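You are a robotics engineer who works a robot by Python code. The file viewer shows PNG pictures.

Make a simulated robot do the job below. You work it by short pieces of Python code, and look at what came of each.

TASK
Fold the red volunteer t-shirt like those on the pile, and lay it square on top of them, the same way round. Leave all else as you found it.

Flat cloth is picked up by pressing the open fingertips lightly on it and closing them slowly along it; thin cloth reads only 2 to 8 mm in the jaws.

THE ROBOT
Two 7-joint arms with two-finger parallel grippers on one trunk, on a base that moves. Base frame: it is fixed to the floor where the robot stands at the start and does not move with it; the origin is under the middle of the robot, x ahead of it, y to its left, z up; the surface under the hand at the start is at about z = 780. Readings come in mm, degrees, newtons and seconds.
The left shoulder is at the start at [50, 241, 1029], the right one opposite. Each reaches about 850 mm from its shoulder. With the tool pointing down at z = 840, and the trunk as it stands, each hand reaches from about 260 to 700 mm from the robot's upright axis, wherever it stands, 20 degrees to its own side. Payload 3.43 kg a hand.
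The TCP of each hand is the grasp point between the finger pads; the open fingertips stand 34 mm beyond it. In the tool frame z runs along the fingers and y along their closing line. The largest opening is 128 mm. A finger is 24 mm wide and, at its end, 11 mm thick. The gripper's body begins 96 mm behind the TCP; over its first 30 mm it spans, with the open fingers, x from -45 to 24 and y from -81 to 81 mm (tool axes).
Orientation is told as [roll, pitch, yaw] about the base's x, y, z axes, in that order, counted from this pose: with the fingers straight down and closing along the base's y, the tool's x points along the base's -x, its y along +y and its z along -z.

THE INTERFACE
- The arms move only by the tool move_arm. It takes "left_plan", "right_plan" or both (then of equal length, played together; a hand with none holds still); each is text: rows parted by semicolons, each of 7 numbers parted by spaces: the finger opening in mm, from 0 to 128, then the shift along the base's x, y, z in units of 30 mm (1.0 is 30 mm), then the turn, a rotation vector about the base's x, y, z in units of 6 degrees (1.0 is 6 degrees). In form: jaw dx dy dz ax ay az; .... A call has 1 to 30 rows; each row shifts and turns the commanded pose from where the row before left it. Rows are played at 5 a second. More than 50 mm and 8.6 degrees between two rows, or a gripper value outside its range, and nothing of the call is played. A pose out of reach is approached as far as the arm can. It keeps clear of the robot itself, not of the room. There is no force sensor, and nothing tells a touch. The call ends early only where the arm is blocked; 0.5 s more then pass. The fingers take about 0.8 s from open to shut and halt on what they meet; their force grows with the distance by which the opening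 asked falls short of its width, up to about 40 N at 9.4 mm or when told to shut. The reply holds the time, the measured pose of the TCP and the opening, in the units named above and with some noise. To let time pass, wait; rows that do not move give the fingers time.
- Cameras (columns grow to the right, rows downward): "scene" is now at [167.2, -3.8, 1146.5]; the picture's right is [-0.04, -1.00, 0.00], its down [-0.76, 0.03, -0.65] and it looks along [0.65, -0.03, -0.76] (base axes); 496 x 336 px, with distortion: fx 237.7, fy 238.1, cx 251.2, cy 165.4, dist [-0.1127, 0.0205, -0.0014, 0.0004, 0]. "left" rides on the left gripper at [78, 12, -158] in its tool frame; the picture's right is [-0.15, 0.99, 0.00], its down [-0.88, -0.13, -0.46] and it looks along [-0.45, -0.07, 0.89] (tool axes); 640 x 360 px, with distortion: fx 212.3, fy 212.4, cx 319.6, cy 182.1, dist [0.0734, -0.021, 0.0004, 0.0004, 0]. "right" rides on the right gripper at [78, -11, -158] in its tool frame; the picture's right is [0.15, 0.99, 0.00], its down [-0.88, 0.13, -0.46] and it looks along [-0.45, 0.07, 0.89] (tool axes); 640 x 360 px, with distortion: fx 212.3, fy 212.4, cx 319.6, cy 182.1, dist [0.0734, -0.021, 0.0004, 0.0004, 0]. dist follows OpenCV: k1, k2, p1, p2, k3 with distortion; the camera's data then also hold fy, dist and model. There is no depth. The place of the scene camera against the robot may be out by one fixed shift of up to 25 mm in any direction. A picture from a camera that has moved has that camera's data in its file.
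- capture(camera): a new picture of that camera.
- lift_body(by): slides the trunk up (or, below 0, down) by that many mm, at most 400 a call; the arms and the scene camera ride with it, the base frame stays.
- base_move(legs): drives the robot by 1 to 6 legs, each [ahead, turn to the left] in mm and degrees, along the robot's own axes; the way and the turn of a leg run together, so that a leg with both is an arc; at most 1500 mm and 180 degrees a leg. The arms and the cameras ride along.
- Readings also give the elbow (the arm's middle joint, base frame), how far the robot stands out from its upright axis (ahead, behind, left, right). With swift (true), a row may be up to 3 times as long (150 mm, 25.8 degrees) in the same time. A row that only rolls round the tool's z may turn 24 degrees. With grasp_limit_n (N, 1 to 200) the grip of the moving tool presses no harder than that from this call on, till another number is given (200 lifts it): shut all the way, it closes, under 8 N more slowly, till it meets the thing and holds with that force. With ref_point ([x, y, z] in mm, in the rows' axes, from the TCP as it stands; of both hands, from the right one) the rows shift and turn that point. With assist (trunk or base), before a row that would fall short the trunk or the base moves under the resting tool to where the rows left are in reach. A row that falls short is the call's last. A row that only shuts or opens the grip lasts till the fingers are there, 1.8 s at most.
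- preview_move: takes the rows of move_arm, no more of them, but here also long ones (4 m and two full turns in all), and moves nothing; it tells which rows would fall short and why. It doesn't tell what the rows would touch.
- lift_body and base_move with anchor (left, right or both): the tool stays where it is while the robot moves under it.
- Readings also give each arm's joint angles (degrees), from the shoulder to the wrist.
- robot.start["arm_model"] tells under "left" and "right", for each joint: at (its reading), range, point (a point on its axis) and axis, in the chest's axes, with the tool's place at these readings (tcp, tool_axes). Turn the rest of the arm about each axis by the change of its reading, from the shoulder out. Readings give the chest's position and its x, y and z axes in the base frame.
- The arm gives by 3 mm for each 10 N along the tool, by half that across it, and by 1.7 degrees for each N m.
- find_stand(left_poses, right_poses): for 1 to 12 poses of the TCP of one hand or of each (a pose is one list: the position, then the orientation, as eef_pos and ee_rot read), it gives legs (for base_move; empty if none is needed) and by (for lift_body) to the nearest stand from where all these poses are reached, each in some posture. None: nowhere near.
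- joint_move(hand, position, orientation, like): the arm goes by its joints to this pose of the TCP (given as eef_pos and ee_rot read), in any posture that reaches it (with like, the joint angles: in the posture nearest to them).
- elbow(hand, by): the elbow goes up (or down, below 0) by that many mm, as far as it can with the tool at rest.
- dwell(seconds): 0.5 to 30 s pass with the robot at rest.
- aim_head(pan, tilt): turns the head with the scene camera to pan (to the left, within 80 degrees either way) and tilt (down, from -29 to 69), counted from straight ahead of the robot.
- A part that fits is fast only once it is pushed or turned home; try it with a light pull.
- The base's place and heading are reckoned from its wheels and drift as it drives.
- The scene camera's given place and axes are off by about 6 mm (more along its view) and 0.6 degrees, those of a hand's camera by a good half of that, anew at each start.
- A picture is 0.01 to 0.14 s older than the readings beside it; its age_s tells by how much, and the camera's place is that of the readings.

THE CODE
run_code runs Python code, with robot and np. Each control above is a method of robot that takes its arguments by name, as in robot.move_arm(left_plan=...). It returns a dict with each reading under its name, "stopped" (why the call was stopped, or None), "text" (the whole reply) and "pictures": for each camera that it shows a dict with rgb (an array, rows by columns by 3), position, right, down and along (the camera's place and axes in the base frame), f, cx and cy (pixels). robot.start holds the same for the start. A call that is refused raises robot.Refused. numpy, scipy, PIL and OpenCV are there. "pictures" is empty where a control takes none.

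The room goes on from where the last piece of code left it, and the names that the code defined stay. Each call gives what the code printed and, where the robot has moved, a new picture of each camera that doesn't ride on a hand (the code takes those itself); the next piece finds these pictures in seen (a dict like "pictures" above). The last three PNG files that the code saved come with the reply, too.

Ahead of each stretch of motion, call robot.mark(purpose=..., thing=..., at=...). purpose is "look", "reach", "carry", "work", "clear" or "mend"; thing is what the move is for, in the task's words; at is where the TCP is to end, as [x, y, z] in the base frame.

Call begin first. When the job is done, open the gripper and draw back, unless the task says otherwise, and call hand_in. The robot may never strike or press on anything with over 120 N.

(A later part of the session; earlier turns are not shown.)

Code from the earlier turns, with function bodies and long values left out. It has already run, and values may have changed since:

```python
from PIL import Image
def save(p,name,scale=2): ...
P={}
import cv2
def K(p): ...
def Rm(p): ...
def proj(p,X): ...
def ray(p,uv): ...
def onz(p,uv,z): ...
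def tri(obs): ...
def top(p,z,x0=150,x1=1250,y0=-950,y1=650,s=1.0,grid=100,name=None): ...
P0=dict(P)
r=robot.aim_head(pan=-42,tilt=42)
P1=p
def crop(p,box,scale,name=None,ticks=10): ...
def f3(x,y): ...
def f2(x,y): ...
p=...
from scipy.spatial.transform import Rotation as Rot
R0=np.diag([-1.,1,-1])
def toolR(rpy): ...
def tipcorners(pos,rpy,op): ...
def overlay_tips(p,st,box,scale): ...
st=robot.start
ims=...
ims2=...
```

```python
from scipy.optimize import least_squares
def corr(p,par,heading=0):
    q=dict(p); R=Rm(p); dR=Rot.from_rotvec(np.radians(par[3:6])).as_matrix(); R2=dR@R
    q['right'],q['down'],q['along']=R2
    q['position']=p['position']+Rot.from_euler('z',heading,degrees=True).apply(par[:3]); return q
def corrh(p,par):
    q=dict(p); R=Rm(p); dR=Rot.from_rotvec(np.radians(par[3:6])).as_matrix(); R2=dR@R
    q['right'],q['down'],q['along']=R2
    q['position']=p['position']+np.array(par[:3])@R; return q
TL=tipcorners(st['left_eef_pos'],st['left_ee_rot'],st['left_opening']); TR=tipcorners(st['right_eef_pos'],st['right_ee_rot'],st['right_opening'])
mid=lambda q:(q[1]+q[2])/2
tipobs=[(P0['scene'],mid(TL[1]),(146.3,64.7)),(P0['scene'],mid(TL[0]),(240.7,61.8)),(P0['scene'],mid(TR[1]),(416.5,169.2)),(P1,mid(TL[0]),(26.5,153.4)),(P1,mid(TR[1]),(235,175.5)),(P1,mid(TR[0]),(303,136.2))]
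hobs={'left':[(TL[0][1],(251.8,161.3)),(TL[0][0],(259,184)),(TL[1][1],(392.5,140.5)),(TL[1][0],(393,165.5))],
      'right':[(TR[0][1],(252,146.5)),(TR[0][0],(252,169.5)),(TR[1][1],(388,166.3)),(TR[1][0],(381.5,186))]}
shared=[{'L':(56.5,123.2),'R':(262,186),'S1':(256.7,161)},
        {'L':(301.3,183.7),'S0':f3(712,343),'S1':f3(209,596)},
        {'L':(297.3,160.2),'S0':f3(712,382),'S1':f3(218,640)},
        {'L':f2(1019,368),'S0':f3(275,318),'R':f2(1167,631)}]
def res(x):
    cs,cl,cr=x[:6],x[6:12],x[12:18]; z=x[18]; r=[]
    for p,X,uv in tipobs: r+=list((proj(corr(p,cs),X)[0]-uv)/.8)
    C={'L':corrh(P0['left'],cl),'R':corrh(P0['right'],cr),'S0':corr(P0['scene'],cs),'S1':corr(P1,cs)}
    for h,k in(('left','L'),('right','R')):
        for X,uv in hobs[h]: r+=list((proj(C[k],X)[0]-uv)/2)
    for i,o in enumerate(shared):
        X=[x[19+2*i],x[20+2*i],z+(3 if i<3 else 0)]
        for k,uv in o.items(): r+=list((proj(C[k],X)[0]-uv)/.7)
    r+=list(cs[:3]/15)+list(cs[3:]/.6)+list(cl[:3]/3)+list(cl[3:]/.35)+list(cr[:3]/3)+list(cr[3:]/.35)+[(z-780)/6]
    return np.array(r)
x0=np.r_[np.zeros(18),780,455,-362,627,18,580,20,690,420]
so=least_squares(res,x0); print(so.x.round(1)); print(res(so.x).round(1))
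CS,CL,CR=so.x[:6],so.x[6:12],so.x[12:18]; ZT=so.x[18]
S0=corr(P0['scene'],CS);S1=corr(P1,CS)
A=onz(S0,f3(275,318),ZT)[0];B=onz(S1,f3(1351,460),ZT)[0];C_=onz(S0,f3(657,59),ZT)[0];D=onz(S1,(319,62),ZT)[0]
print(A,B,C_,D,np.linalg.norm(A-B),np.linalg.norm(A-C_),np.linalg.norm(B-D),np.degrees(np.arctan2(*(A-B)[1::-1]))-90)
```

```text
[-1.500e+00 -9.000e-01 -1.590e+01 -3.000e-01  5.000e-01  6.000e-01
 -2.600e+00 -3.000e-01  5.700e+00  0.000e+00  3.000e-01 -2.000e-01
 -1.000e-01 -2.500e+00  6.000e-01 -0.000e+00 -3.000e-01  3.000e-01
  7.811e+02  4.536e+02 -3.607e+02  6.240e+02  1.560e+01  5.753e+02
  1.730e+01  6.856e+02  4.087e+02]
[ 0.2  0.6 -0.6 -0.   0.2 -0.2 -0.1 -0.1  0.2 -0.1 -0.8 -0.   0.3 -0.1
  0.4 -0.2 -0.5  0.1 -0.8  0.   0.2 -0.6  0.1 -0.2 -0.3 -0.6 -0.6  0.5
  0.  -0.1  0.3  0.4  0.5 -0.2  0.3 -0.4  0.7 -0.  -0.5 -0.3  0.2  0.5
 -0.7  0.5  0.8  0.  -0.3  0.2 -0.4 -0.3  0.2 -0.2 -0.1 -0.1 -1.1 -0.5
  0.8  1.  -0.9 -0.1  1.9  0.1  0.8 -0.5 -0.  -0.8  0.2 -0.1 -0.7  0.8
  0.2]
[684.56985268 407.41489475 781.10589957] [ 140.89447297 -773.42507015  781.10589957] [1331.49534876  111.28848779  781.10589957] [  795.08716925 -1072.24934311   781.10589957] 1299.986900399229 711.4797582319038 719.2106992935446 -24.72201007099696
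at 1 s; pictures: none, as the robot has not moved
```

```python
TH=-24.7; O=(A+B)/2; O[2]=0
def axes():
    return np.array([np.cos(np.radians(TH)),np.sin(np.radians(TH)),0]),np.array([-np.sin(np.radians(TH)),np.cos(np.radians(TH)),0])
EU,EV=axes()
def T2B(q):
    q=np.array(q,float); return O+q[...,0:1]*EU+q[...,1:2]*EV+q[...,2:3]*np.array([0,0,1.])
def B2T(X):
    X=np.array(X,float)-O; return np.stack([X@EU,X@EV,X[...,2]],-1)
def topT(p,z,u0=-150,u1=800,v0=-720,v1=720,s=1.0,grid=100,name=None,gam=.8):
    us=np.arange(u1,u0,-1/s); vs=np.arange(v1,v0,-1/s)
    U,V=np.meshgrid(us,vs,indexing='ij')
    uv=proj(p,T2B(np.c_[U.ravel(),V.ravel(),np.full(U.size,z)])).astype(np.float32)
    im=cv2.remap(p['rgb'],uv[:,0].reshape(U.shape),uv[:,1].reshape(U.shape),cv2.INTER_CUBIC)
    im=np.clip((im/255.)**gam*255,0,255).astype(np.uint8)
    if grid:
        ov=im.copy()
        for x in range(int(np.ceil(u0/grid)*grid),int(u1),grid):
            r=int((u1-x)*s); cv2.line(ov,(0,r),(im.shape[1],r),(255,255,255),1)
        for y in range(int(np.ceil(v0/grid)*grid),int(v1),grid):
            c=int((v1-y)*s); cv2.line(ov,(c,0),(c,im.shape[0]),(255,255,255),1)
        im=cv2.addWeighted(ov,.3,im,.7,0)
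        for x in range(int(np.ceil(u0/grid)*grid),int(u1),grid): cv2.putText(im,str(x),(2,int((u1-x)*s)-2),0,.45,(0,255,255),1)
        for y in range(int(np.ceil(v0/grid)*grid),int(v1),grid): cv2.putText(im,str(y),(int((v1-y)*s)+2,12),0,.45,(0,255,255),1)
    if name: Image.fromarray(im).save(name)
    return im
topT(S0,ZT+3,name='a.png');topT(S1,ZT+3,name='b.png')
L0=corrh(P0['left'],CL);Rr0=corrh(P0['right'],CR)
print('robot',B2T([2.3,-1.6,0]))
for n,uv in dict(hemfar=(1232,193),pitnear=(712,343),pitfar=(886,121),slvN1=(712,382),slvN2=(497,408),shN=(511,262),neckN=(541,189),neckF=(616,134),slvF1=(907,109),slvF2=(835,77)).items(): print(n,B2T(onz(S0,f3(*uv),ZT+3))[0].round())
print('hemnear',B2T(onz(S1,(256.7,161),ZT+3)).round())
# pile corners
for n,o in dict(top_farleft=[(S1,(240.5,83.5)),(L0,(43.5,284))],neckR=[(S1,(290,74.5)),(Rr0,(37,281))],bot_nearright=[(S1,(362.3,130.5)),(Rr0,(33,91))],mid_nearright=[(S1,(362.3,122)),(Rr0,(14,100))],print_r=[(S1,(330,104)),(Rr0,(43,178))]).items():
    X,e=tri(o);print(n,B2T(X).round(),np.round(e,1))
```

```text
robot [-448.68418942   -6.69808125    0.        ]
hemfar [ 603. -142.  784.]
pitnear [108. 270. 784.]
pitfar [604. 268. 784.]
slvN1 [ 66. 249. 784.]
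slvN2 [-21. 382. 784.]
shN [148. 495. 784.]
neckN [282. 555. 784.]
neckF [437. 556. 784.]
slvF1 [656. 255. 784.]
slvF2 [730. 378. 784.]
hemnear [[ 111. -143.  784.]]
top_farleft [ 468. -199.  827.] [4.4 4.4]
neckR [ 539. -417.  804.] [3. 3.]
bot_nearright [ 142. -459.  793.] [0.5 0.5]
mid_nearright [ 152. -458.  814.] [0.4 0.4]
print_r [ 235. -402.  833.] [0.8 0.8]
at 1 s; pictures: a.png, b.png
```

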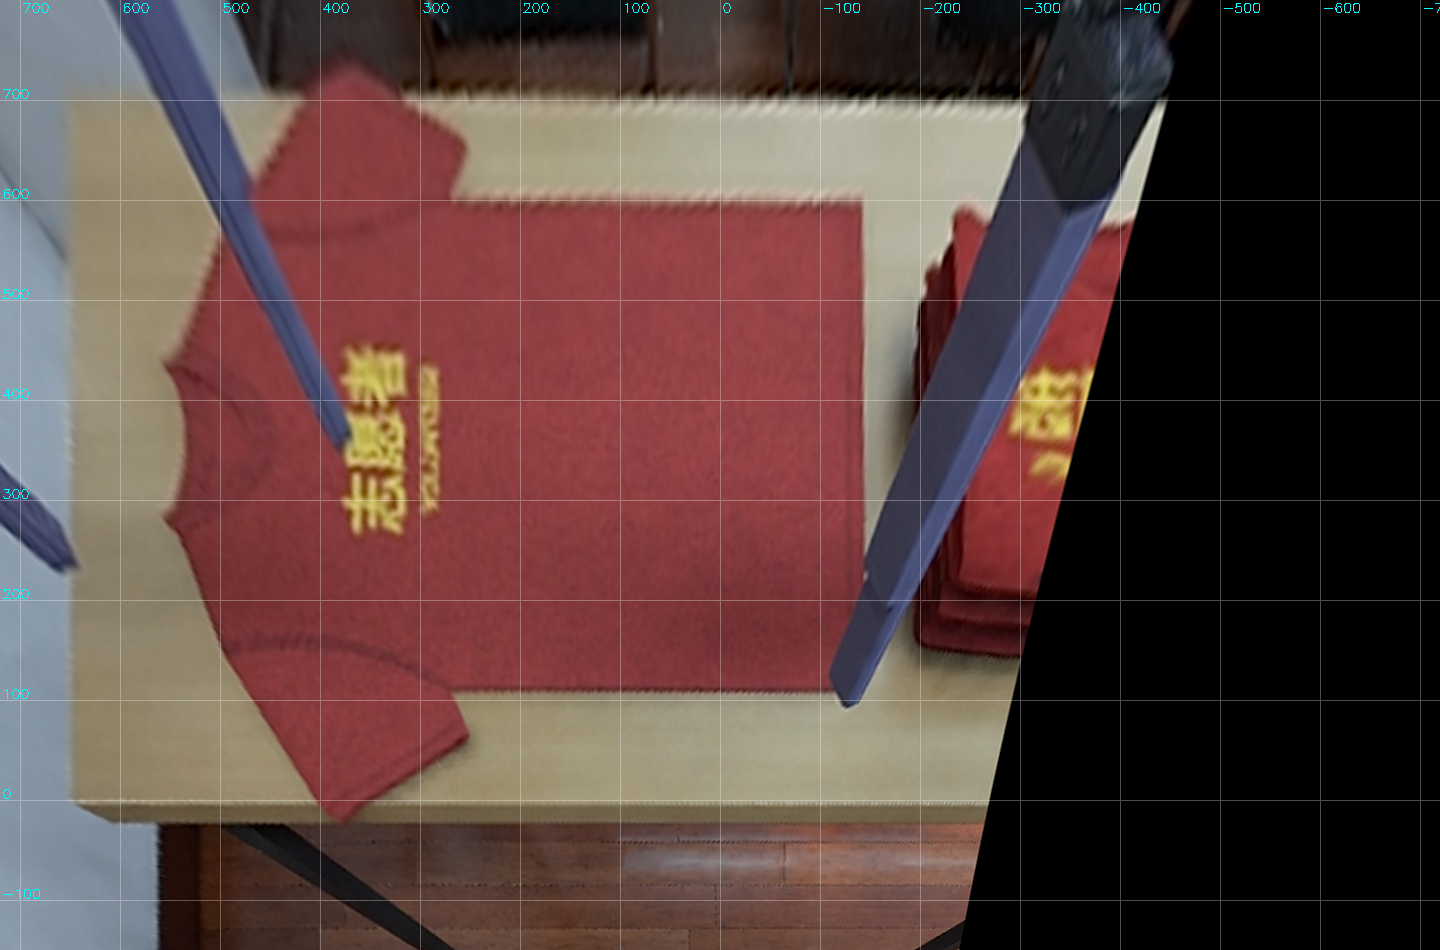

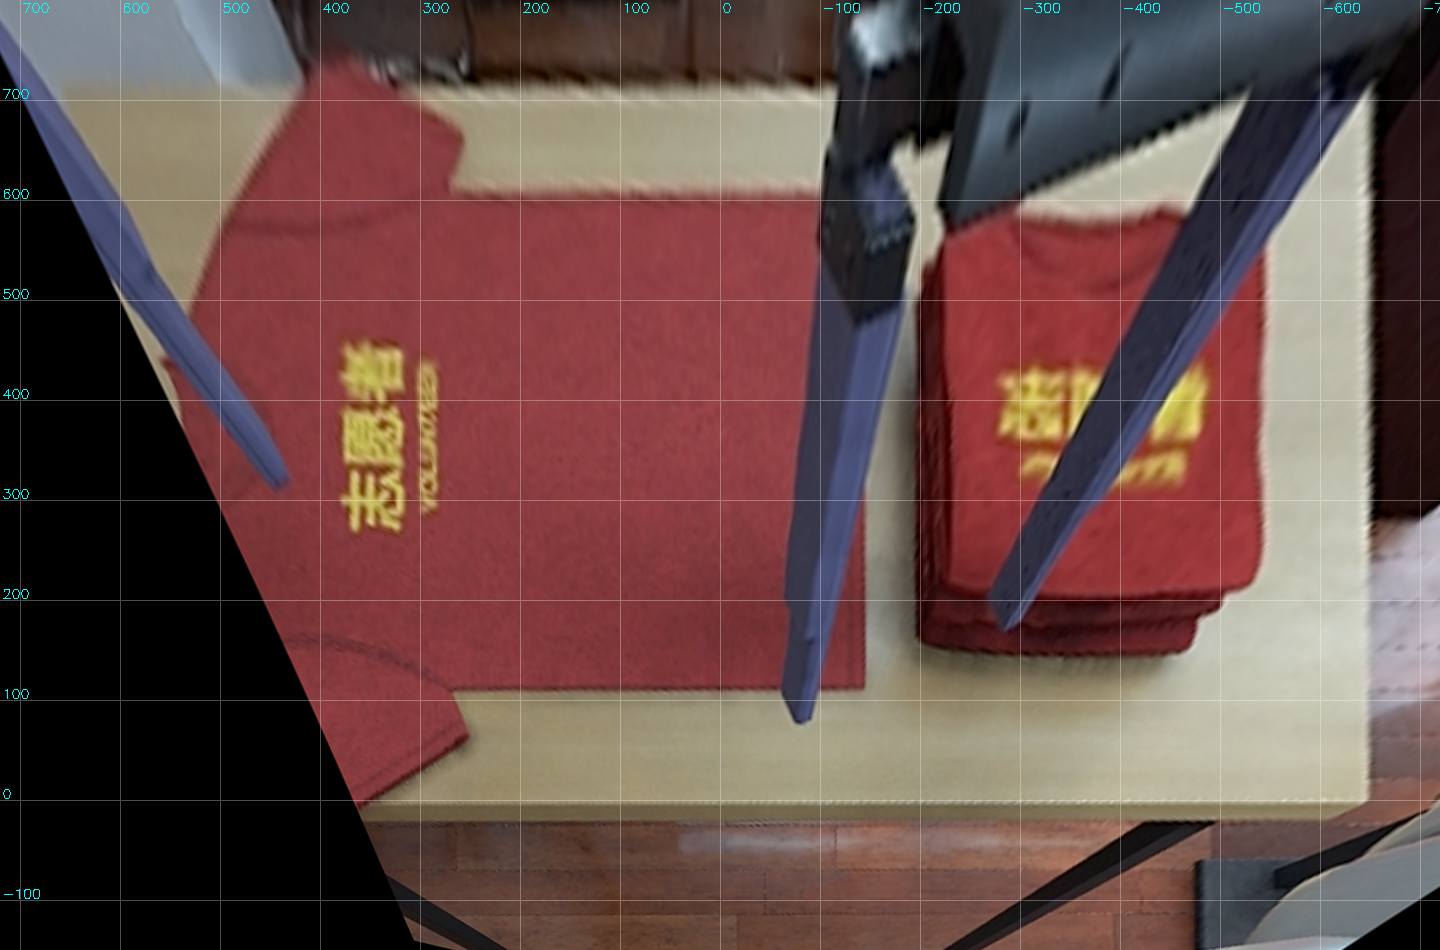

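```python
ims=[topT(p,835,u0=50,u1=600,v0=-560,v1=-120,s=1.1,grid=50) for p in(S1,Rr0,L0)]
Image.fromarray(np.hstack(ims)).save('a.png')
ims=[topT(p,843,u0=50,u1=600,v0=-560,v1=-120,s=1.1,grid=50) for p in(S1,Rr0,L0)]
Image.fromarray(np.hstack(ims)).save('b.png')
crop(P0['scene'],(150,20,310,145),9,'c.png')
```

```text
at 1 s; pictures: a.png, b.png, c.png
```

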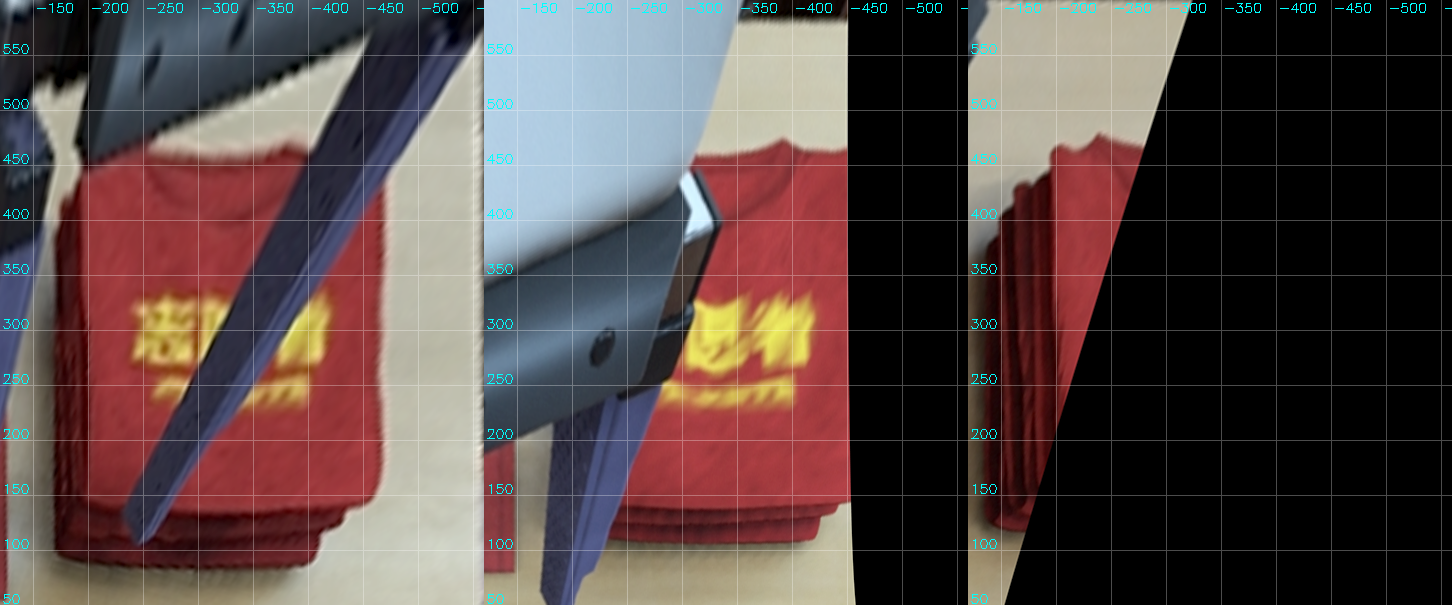

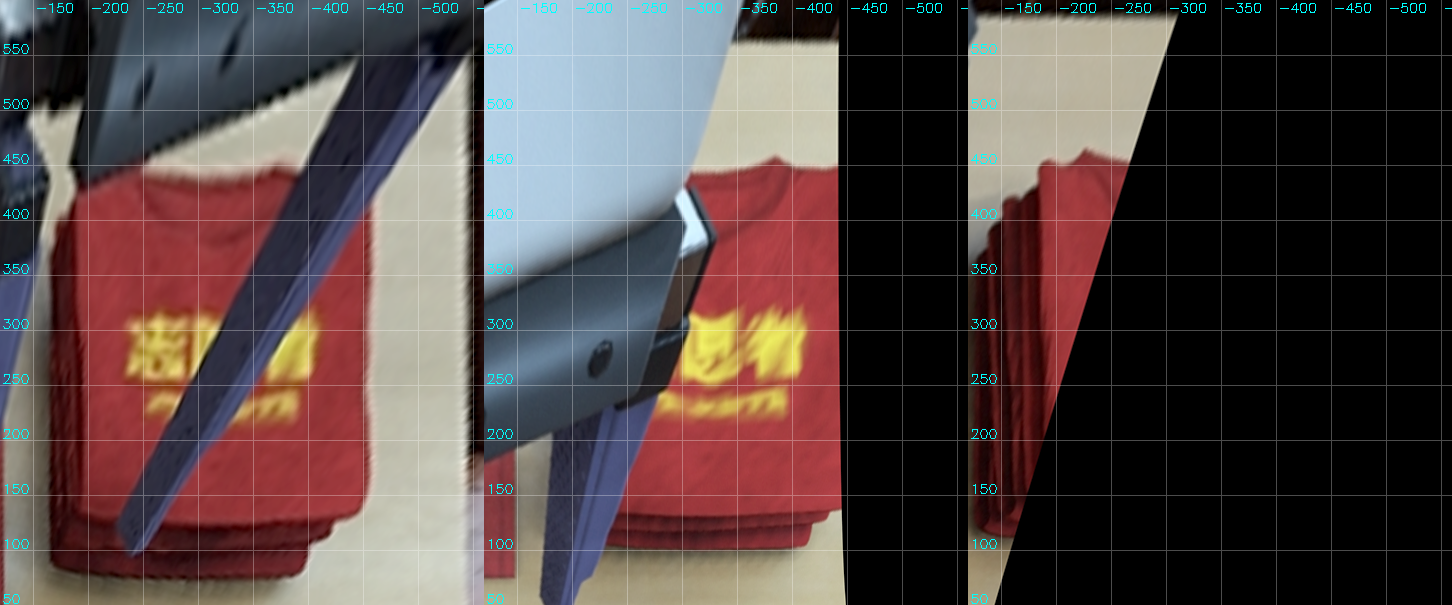

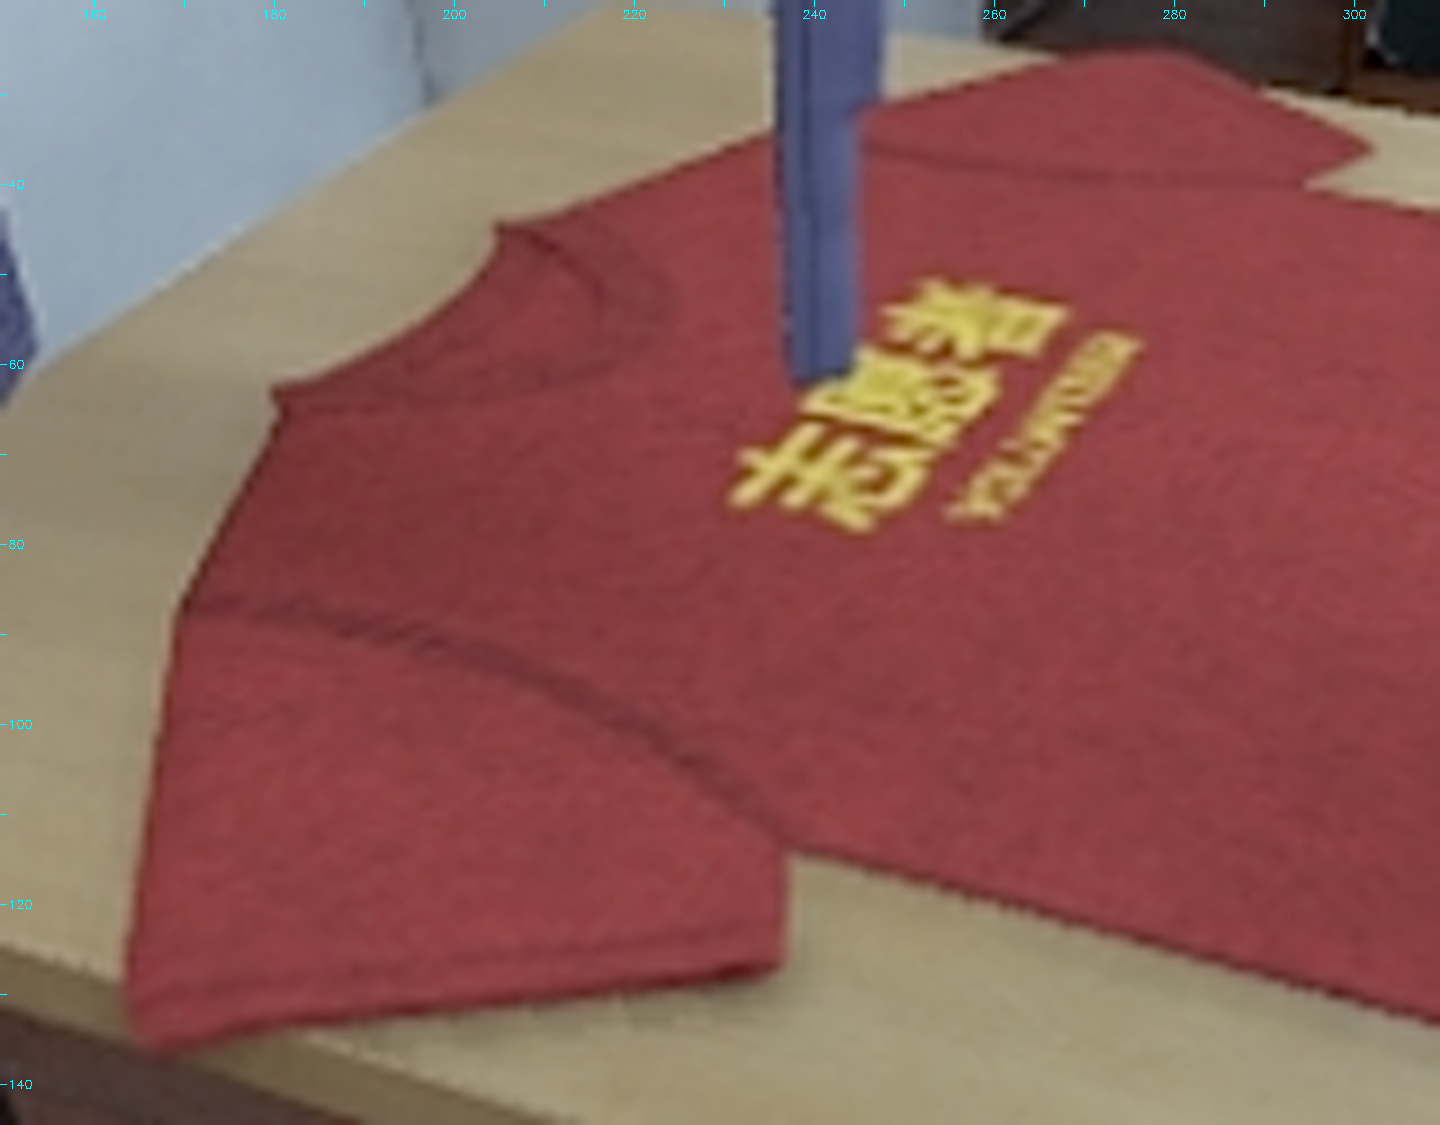

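```python
for n,p,uv in [('wall corner',S0,(47,185)),('wall',S0,(112,126)),('legL foot',S0,(186,235)),('legR foot',S1,(341,277)),('stand',S1,(423,183)),('stand2',S1,(452,211))]:
    print(n,B2T(onz(p,uv,0))[0].round())
AM=robot.start['arm_model']
def fk(h,q):
    m=AM[h]; T=np.eye(4); pts=[]
    for i in range(7):
        a=np.array(m['axis'][i]);a/=np.linalg.norm(a); p=np.array(m['point'][i]); pts.append((T@np.r_[p,1])[:3])
        R=Rot.from_rotvec(a*np.radians(q[i]-m['at'][i])).as_matrix(); M=np.eye(4);M[:3,:3]=R;M[:3,3]=p-R@p;T=T@M
    return (T@np.r_[m['tcp'],1])[:3],T[:3,:3]@np.array(m['tool_axes']).T,pts
for e in(2,20,40,144):
    q=list(AM['left']['at']);q[3]=e;_,_,pts=fk('left',q);print(e,np.linalg.norm(pts[5]-pts[1]))
def oriT(yaw,tilt=0,side=0):
    # table-frame yaw; tilt>0: fingers point away from the robot (+u); side>0: fingers point to +v
    return Rot.from_euler('z',TH,degrees=True)*Rot.from_euler('y',-tilt,degrees=True)*Rot.from_euler('x',side,degrees=True)*Rot.from_euler('z',yaw,degrees=True)
def pose(q,yaw,tilt=0): return [float(x) for x in np.r_[T2B(q),oriT(yaw,tilt).as_euler('xyz',degrees=True)].round(1)]
Lp=[pose([222,505,815],90),pose([330,505,1080],90,10),pose([60,505,830],90,25),pose([330,505,815],90),pose([90,505,1050],90)]
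Rp=[pose([222,-125,815],-90),pose([330,-125,1080],-90,10),pose([60,-125,830],-90,25),pose([330,-125,815],-90),pose([90,-125,1050],-90)]
r=robot.find_stand(left_poses=Lp,right_poses=Rp);print(r)
```

```text
wall corner [ -72. 1566.    0.]
wall [ 535. 1578.    0.]
legL foot [ 34. 561.   0.]
legR foot [  35. -567.    0.]
stand [  417. -1493.     0.]
stand2 [  155. -1489.     0.]
2 610.5855444589546
20 607.6686193310144
40 586.8990550714019
144 226.77758727459064
{'stopped': None, 'text': 'legs: [[0.0, 31.0], [437.3, 0.0], [0.0, -46.0]]\nby: 200.0', 'legs': [[0.0, 31.0], [437.3, 0.0], [0.0, -46.0]], 'by': 200.0, 'pictures': {}}
at 1 s; pictures: scene
```

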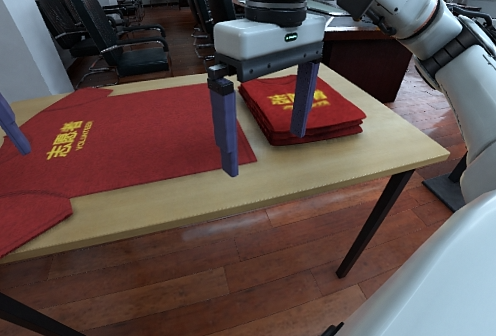

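```python
def rod(a,t):
    Kx=np.array([[0,-a[2],a[1]],[a[2],0,-a[0]],[-a[1],a[0],0]]); return np.eye(3)+np.sin(t)*Kx+(1-np.cos(t))*Kx@Kx
MD={h:dict(ax=[np.array(a)/np.linalg.norm(a) for a in AM[h]['axis']],pt=np.array(AM[h]['point']),at=np.array(AM[h]['at']),rg=np.array(AM[h]['range']),tcp=np.array(AM[h]['tcp']),R=np.array(AM[h]['tool_axes']).T) for h in AM}
def fkj(h,q):
    m=MD[h];R=np.eye(3);t=np.zeros(3);P_=[];A_=[]
    for i in range(7):
        P_.append(R@m['pt'][i]+t);A_.append(R@m['ax'][i])
        Ri=rod(m['ax'][i],np.radians(q[i]-m['at'][i])); t=t+R@(m['pt'][i]-Ri@m['pt'][i]);R=R@Ri
    X=R@m['tcp']+t;P_=np.array(P_);A_=np.array(A_)
    J=np.vstack([np.cross(A_,X-P_).T,A_.T*200]);return X,R@m['R'],J,P_
def ik(h,X,R,q0,it=60):
    q=np.array(q0,float);rg=MD[h]['rg']
    for k in range(it):
        x,r,J,P_=fkj(h,q); e=np.r_[X-x,Rot.from_matrix(R@r.T).as_rotvec()*200]
        Jp=J.T@np.linalg.inv(J@J.T+100*np.eye(6))
        g=np.exp(-(q-rg[:,0])/8)-np.exp(-(rg[:,1]-q)/8)
        N=np.eye(7)-np.linalg.pinv(J)@J
        dq=np.degrees(Jp@e)+(N@g*15 if k<it-8 else 0)
        dq*=min(1,15/max(1e-9,np.abs(dq).max())); q=np.clip(q+dq,rg[:,0],rg[:,1])
    x,r,J,P_=fkj(h,q); e=np.r_[X-x,Rot.from_matrix(R@r.T).as_rotvec()*200]
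    return q,np.linalg.norm(e),P_
def chestpose(stand,q,ori):
    u,v,hd,zc=stand; Rc=Rot.from_euler('z',TH+hd,degrees=True).as_matrix(); c=T2B([u,v,zc])
    return Rc.T@(T2B(q)-c),Rc.T@ori.as_matrix()@R0
def evalseq(h,stand,seq,q0=None,show=True):
    q=np.array(q0 if q0 is not None else MD[h]['at']);out=[]
    for w in seq:
        X,R=chestpose(stand,w[:3],oriT(*w[3:]));q,e,P_=ik(h,X,R,q);rg=MD[h]['rg'];mg=np.minimum(q-rg[:,0],rg[:,1]-q)
        out.append((e,mg.min()))
        if show: print(h,w,'err %.0f'%e,'margin %.0f j%d'%(mg.min(),mg.argmin()+1),q.round().astype(int),'elbow',P_[3].round())
    return out
Ls=[(222,505,900,90,0),(222,505,815,90,0),(330,505,1080,90,10),(70,505,830,90,20),(330,505,815,90,0),(90,505,1050,90,0),(330,505,830,90,-10)]
Rs=[(w[0],-125,w[2],-90,w[4]) for w in Ls]
for stand in[(-250,100,0,1180),(-250,190,0,1229)]:
    print(stand);evalseq('left',stand,Ls);evalseq('right',stand,Rs)
```

```text
(-250, 100, 0, 1180)
left (222, 505, 900, 90, 0) err 0 margin 29 j6 [ 80  66 -85  91 -94  86 -64] elbow [193. 516. -23.]
left (222, 505, 815, 90, 0) err 0 margin 40 j6 [ 73  63 -90  87 -97  75 -65] elbow [202. 508. -47.]
left (330, 505, 1080, 90, 10) err 0 margin 21 j6 [107  50 -94  66 -86  94 -74] elbow [253. 468.  62.]
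left (70, 505, 830, 90, 20) err 0 margin 11 j4 [  79  101 -111  133 -126   51  -46] elbow [  9. 549.   1.]
left (330, 505, 815, 90, 0) err 0 margin 42 j6 [  81   41 -101   50  -84   73  -81] elbow [293. 430. -42.]
left (90, 505, 1050, 90, 0) err 0 margin 9 j6 [ 121   85 -101  118  -78  106  -56] elbow [ 90. 549.  20.]
left (330, 505, 830, 90, -10) err 0 margin 21 j4 [  82   27 -108   23  -73   85  -94] elbow [332. 363. -46.]
right (222, -125, 900, -90, 0) err 0 margin 29 j6 [ 84  47 -91 100 -95  86 -37] elbow [ 277. -452.  -22.]
right (222, -125, 815, -90, 0) err 0 margin 39 j6 [  77   44  -96   95 -101   76  -38] elbow [ 279. -443.  -54.]
right (330, -125, 1080, -90, 10) err 0 margin 25 j6 [109  35 -97  76 -82  90 -50] elbow [ 301. -403.   85.]
right (70, -125, 830, -90, 20) err 0 margin 0 j4 [  78   63 -114  144 -142   74    1] elbow [ 201. -510.  -40.]
right (330, -125, 815, -90, 0) err 0 margin 42 j6 [  83   28 -103   61  -88   73  -56] elbow [ 331. -368.  -40.]
right (90, -125, 1050, -90, 0) err 0 margin 17 j4 [ 121   58 -103  127  -69   92  -23] elbow [ 206. -494.   90.]
right (330, -125, 830, -90, -10) err 0 margin 33 j6 [  85   18 -108   42  -74   82  -68] elbow [ 349. -320.  -34.]
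(-250, 190, 0, 1229)
left (222, 505, 900, 90, 0) err 0 margin 33 j6 [ 75  57 -86  96 -99  82 -50] elbow [231. 489. -48.]
left (222, 505, 815, 90, 0) err 0 margin 43 j6 [  67   53  -90   89 -104   72  -52] elbow [238. 476. -78.]
left (330, 505, 1080, 90, 10) err 0 margin 25 j6 [ 99  46 -90  77 -90  90 -59] elbow [275. 452.  38.]
left (70, 505, 830, 90, 20) err 0 margin 9 j4 [  63   81 -107  135 -148   57  -16] elbow [106. 545. -36.]
left (330, 505, 815, 90, 0) err 0 margin 45 j6 [ 75  33 -97  53 -91  70 -69] elbow [309. 395. -74.]
left (90, 505, 1050, 90, 0) err 0 margin 16 j4 [108  76 -97 128 -81  95 -38] elbow [140. 537.  26.]
left (330, 505, 830, 90, -10) err 0 margin 28 j4 [  77   22 -103   30  -79   81  -82] elbow [337. 337. -70.]
right (222, -125, 900, -90, 0) err 0 margin 33 j6 [ 75  57 -87  96 -99  82 -50] elbow [ 231. -489.  -46.]
right (222, -125, 815, -90, 0) err 0 margin 44 j6 [  68   53  -91   89 -104   71  -52] elbow [ 239. -476.  -77.]
right (330, -125, 1080, -90, 10) err 0 margin 25 j6 [100  46 -90  77 -90  90 -59] elbow [ 275. -452.   38.]
right (70, -125, 830, -90, 20) err 0 margin 9 j4 [  63   81 -107  135 -148   57  -16] elbow [ 107. -545.  -36.]
right (330, -125, 815, -90, 0) err 0 margin 45 j6 [ 75  33 -97  53 -91  70 -69] elbow [ 310. -395.  -74.]
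right (90, -125, 1050, -90, 0) err 0 margin 16 j4 [108  76 -97 128 -81  95 -38] elbow [ 140. -537.   26.]
right (330, -125, 830, -90, -10) err 0 margin 28 j4 [  77   22 -103   30  -79   81  -82] elbow [ 337. -337.  -70.]
at 1 s; pictures: none, as the robot has not moved
```

```python
def simlegs(s,legs):
    u,v,h=s
    for a,t in legs:
        c=a if abs(t)<1e-6 else a*np.sin(np.radians(t/2))/np.radians(t/2)
        u+=c*np.cos(np.radians(h+t/2));v+=c*np.sin(np.radians(h+t/2));h+=t
    return np.array([u,v,h])
s0=[*B2T([2.3,-1.6,0])[:2],-TH]
so=least_squares(lambda x:simlegs(s0,[[x[0],x[1]],[x[2],-x[1]+TH]])[:2]-[-255,120] if False else np.r_[simlegs(s0,[[x[0],x[1]],[x[2],-x[1]+TH]])[:2]-[-255,120],.01*(x[0]-0.6*x[2])],[100,30,150])
legs=[[round(so.x[0]),round(so.x[1],1)],[round(so.x[2]),round(-so.x[1]+TH,1)]];print(legs,simlegs(s0,legs))
robot.mark(purpose='reach',thing='red volunteer t-shirt',at=[float(x) for x in T2B([222,505,815]).round()])
r=robot.lift_body(by=195);print(r['stopped'])
r=robot.base_move(legs=legs);print(r['stopped'])
r=robot.aim_head(pan=8,tilt=55);print(r['text']);ST=r
def heading(): return ST['robot x, y, heading'][2]
def cap(c):
    p=robot.capture(camera=c)['pictures'][c]
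    return corr(p,CS,heading()) if c=='scene' else corrh(p,CL if c=='left' else CR)
S2=cap('scene');save(S2,'a.png',3);topT(S2,ZT+3,name='b.png')
print(B2T(ST['robot x, y, heading']),heading()-TH)
```

```text
[[90, np.float64(32.3)], [150, np.float64(-57.0)]] [-255.05050784  120.05136697    0.        ]
None
None
time: 10.7
left_eef_pos: [727.6, -114.5, 1199.2]
left_ee_rot: [-0.1, -0.1, -24.6]
left_opening: 127.7
left_joint angles: [105.0, 11.8, -72.3, 64.6, -84.9, 114.8, -123.8]
left_elbow: [666.0, 152.0, 1307.1]
right_eef_pos: [428.6, -361.0, 1153.3]
right_ee_rot: [0.0, 0.0, -24.5]
right_opening: 128.2
right_joint angles: [98.3, 62.5, -65.0, 120.2, -68.8, 115.3, -116.6]
right_elbow: [208.4, -510.5, 1253.1]
trunk travel left (down, up): [-394.0, 7.0]
robot x, y, heading: [235.9, 34.1, -24.5]
stands out: [560.0, 280.0, 358.0, 576.0]
chest position: [230.9, 32.5, 1222.9]
chest axes: [[0.9098, -0.415, 0.0], [0.415, 0.9098, 0.0], [0.0, 0.0, 1.0]]
head pan, tilt: [7.9, 55.0]
[-251.37453368  123.34940913  -24.5       ] 0.1999999999999993
at 11 s; pictures: scene, a.png, b.png
```

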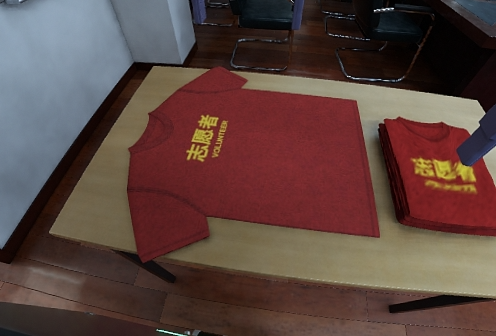

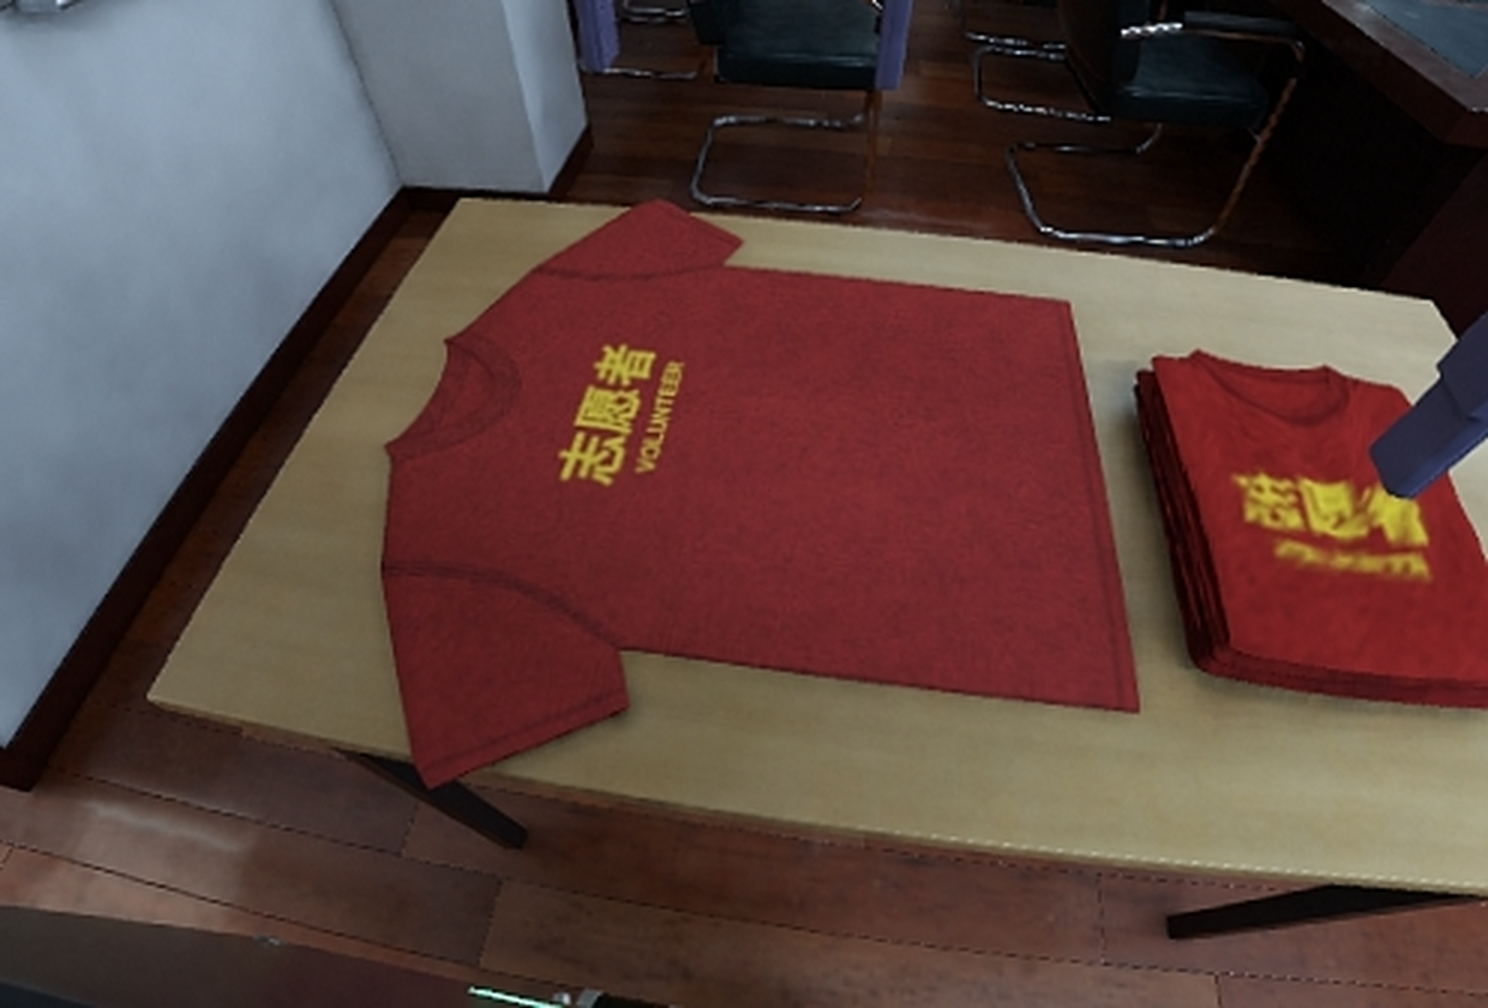

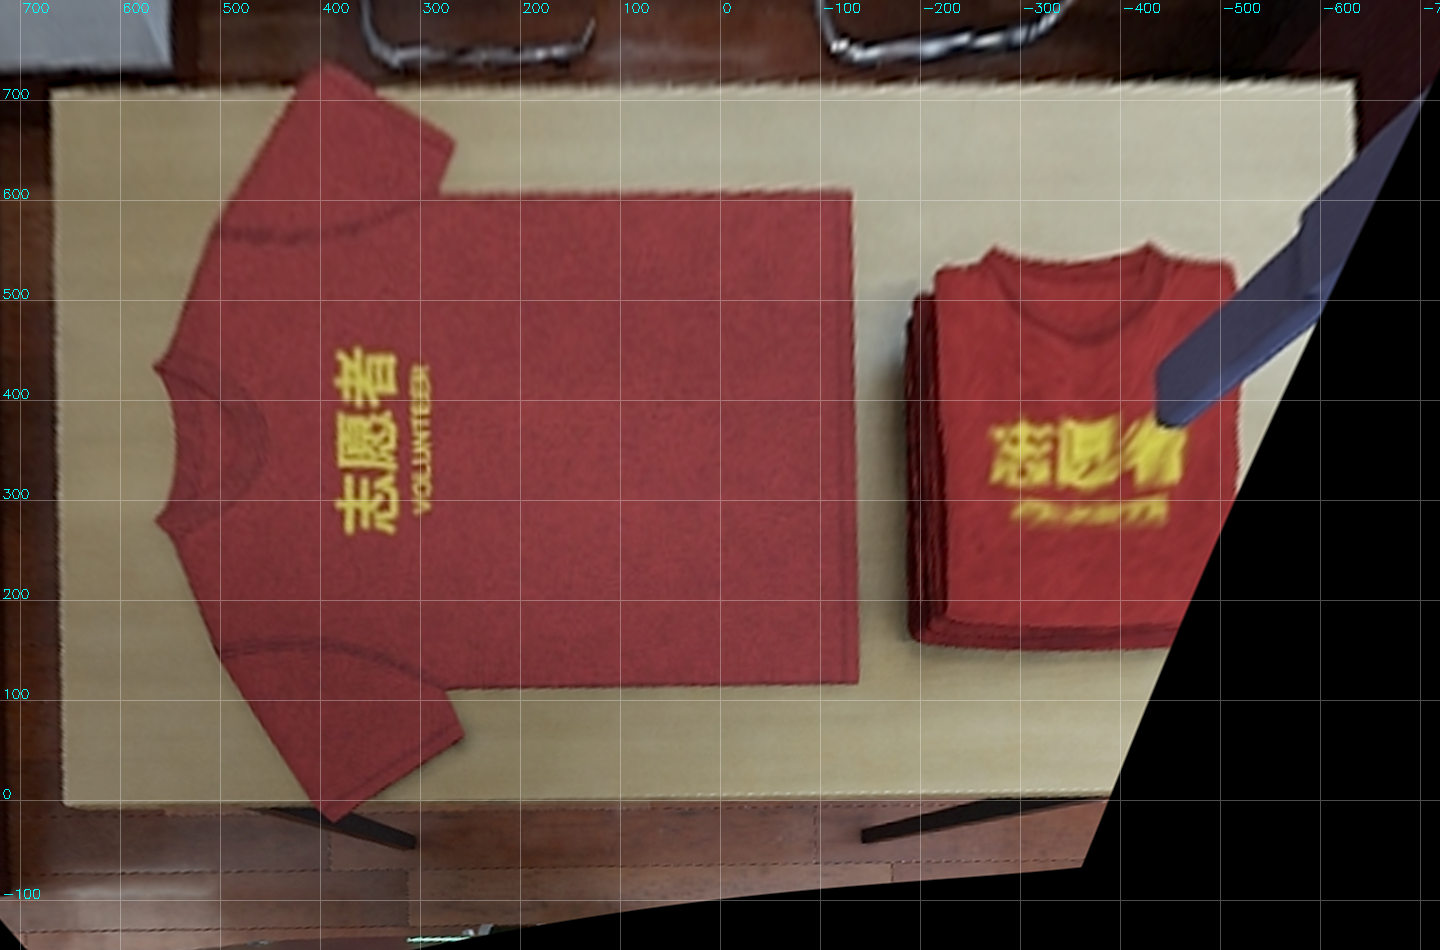

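```python
O=T2B([0.5,7,0]);TH+=0.55;EU,EV=axes()
CMD={h:dict(p=np.array(ST[h+'_eef_pos'],float),r=Rot.from_euler('xyz',ST[h+'_ee_rot'],degrees=True),j=128.) for h in('left','right')}
def sync(h=None):
    for k in([h] if h else('left','right')):
        CMD[k]['p']=np.array(ST[k+'_eef_pos'],float);CMD[k]['r']=Rot.from_euler('xyz',ST[k+'_ee_rot'],degrees=True)
def rows_of(h,path):
    # path: list of (posB, Rot, jaw)
    p,r=CMD[h]['p'],CMD[h]['r'];out=[]
    for P_,R_,j in path:
        d=(P_-p)/30;a=np.degrees((R_*r.inv()).as_rotvec())/6
        out.append('%.1f %.4f %.4f %.4f %.4f %.4f %.4f'%(j,*d,*a));p,r=P_,R_
    return '; '.join(out)
def report():
    for h in('left','right'):
        e=np.array(ST[h+'_eef_pos'])-CMD[h]['p'];er=np.degrees((Rot.from_euler('xyz',ST[h+'_ee_rot'],degrees=True)*CMD[h]['r'].inv()).magnitude())
        print(h,'T',B2T(ST[h+'_eef_pos']).round(1),'err',np.array([e@EU,e@EV,e[2]]).round(1),'%.1f deg'%er,'open',ST[h+'_opening'],'q',np.round(ST[h+'_joint angles']).astype(int))
    print('t',ST['time'],'stopped',ST['stopped'],'chest z',ST['chest position'][2])
def play(L=None,R=None,preview=False,**kw):
    global ST
    a={}
    if L: a['left_plan']=rows_of('left',L)
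    if R: a['right_plan']=rows_of('right',R)
    if preview: print(robot.preview_move(**a)['text']);return
    ST=robot.move_arm(**a,**kw)
    for h,pa in(('left',L),('right',R)):
        if pa: CMD[h]=dict(p=pa[-1][0],r=pa[-1][1],j=pa[-1][2])
    report()
    if ST['stopped']: print(ST['text'])
    return ST
def W(q,yaw,tilt,j,tip=False,side=0):
    r=oriT(yaw,tilt,side);p=T2B(q)
    if tip: p=p-r.apply([0,0,-34.])
    return (p,r,j)
def cur(h): return (CMD[h]['p'],CMD[h]['r'],CMD[h]['j'])
def ease(n,k=.35):
    t=(np.arange(n)+.5)/n;v=np.minimum(1,np.minimum(t,1-t)/k*0.75+.25);return np.cumsum(v)/v.sum()
def seg(a,b,n,eased=True,via=None,k=.35):
    out=[];rv=(b[1]*a[1].inv()).as_rotvec()
    for s in(ease(n,k) if eased else np.arange(1,n+1)/n):
        p=a[0]+(b[0]-a[0])*s if via is None else (1-s)**2*a[0]+2*s*(1-s)*T2B(via)+s*s*b[0]
        out.append((p,Rot.from_rotvec(rv*s)*a[1],a[2]+(b[2]-a[2])*s))
    return out
def maxstep(h,pa):
    q=[cur(h)]+pa
    return round(max(np.linalg.norm(b[0]-a[0]) for a,b in zip(q,q[1:])),1),round(max(np.degrees((b[1]*a[1].inv()).magnitude()) for a,b in zip(q,q[1:])),1)
topT(S2,ZT+3,name='a.png')
L=seg(cur('left'),W([222,503,880],90,0,52),16,via=[230,480,1080])
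R=seg(cur('right'),W([222,-122,880],-90,0,52),16,via=[200,-125,1060])
print(maxstep('left',L),maxstep('right',R));play(L,R,preview=True)
```

```text
(np.float64(43.5), np.float64(7.7)) (np.float64(27.2), np.float64(7.6))
every row is in reach
at 11 s; pictures: scene, a.png
```

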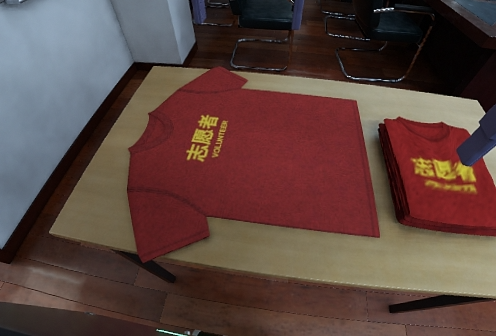

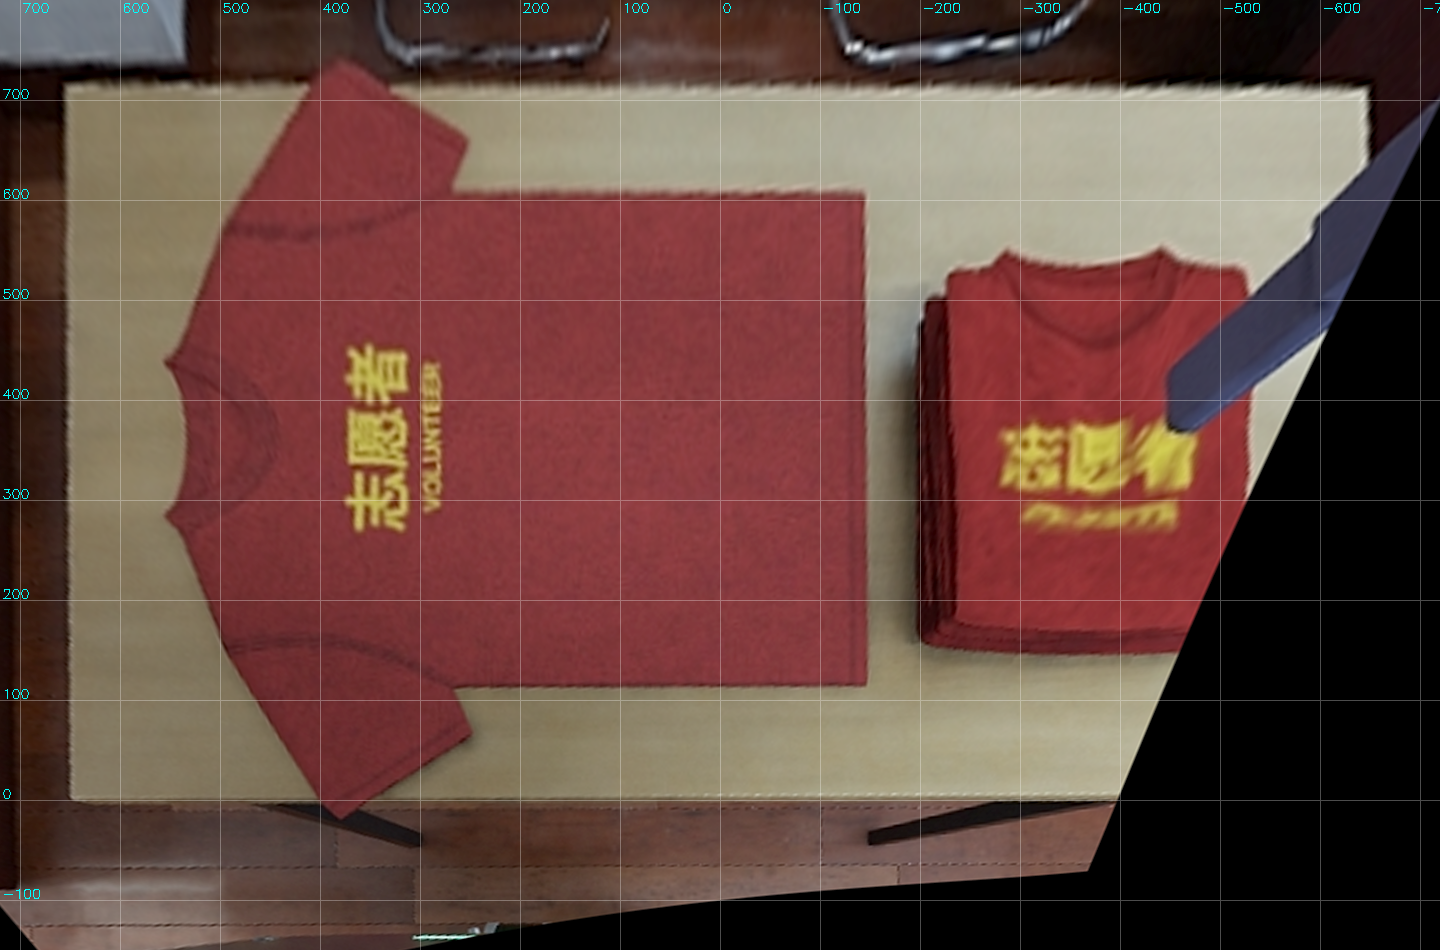

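```python
L=seg(cur('left'),W([224,498,875],90,0,52),16,via=[230,480,1080])
R=seg(cur('right'),W([224,-126,875],-90,0,52),16,via=[200,-125,1060])
robot.mark(purpose='reach',thing='near fold line of the red t-shirt, at shoulder and hem',at=[float(x) for x in T2B([224,498,815]).round()])
play(L,R)
Lc=cap('left');Rc=cap('right');S3=cap('scene')
Image.fromarray(np.vstack([cv2.resize(Lc['rgb'],None,fx=2,fy=2,interpolation=cv2.INTER_CUBIC),cv2.resize(Rc['rgb'],None,fx=2,fy=2,interpolation=cv2.INTER_CUBIC)])).save('a.png')
Image.fromarray(np.hstack([topT(Lc,ZT+3,u0=-50,u1=500,v0=350,v1=700,s=1.8,grid=50),topT(Rc,ZT+3,u0=-50,u1=500,v0=-330,v1=20,s=1.8,grid=50)])).save('b.png')
Image.fromarray(overlay_tips(S3,ST,(90,90,420,250),4)).save('c.png')
```

```text
left T [223.1 498.6 875. ] err [-0.9  0.6  0. ] 0.2 deg open 52.0 q [  86   61 -106   89  -91   71  -61]
right T [ 223.6 -125.7  874.3] err [-0.4  0.3 -0.7] 0.3 deg open 52.2 q [  77   46  -92   94 -101   79  -40]
t 14.8 stopped None chest z 1225.7
at 15 s; pictures: scene, a.png, b.png, c.png
```

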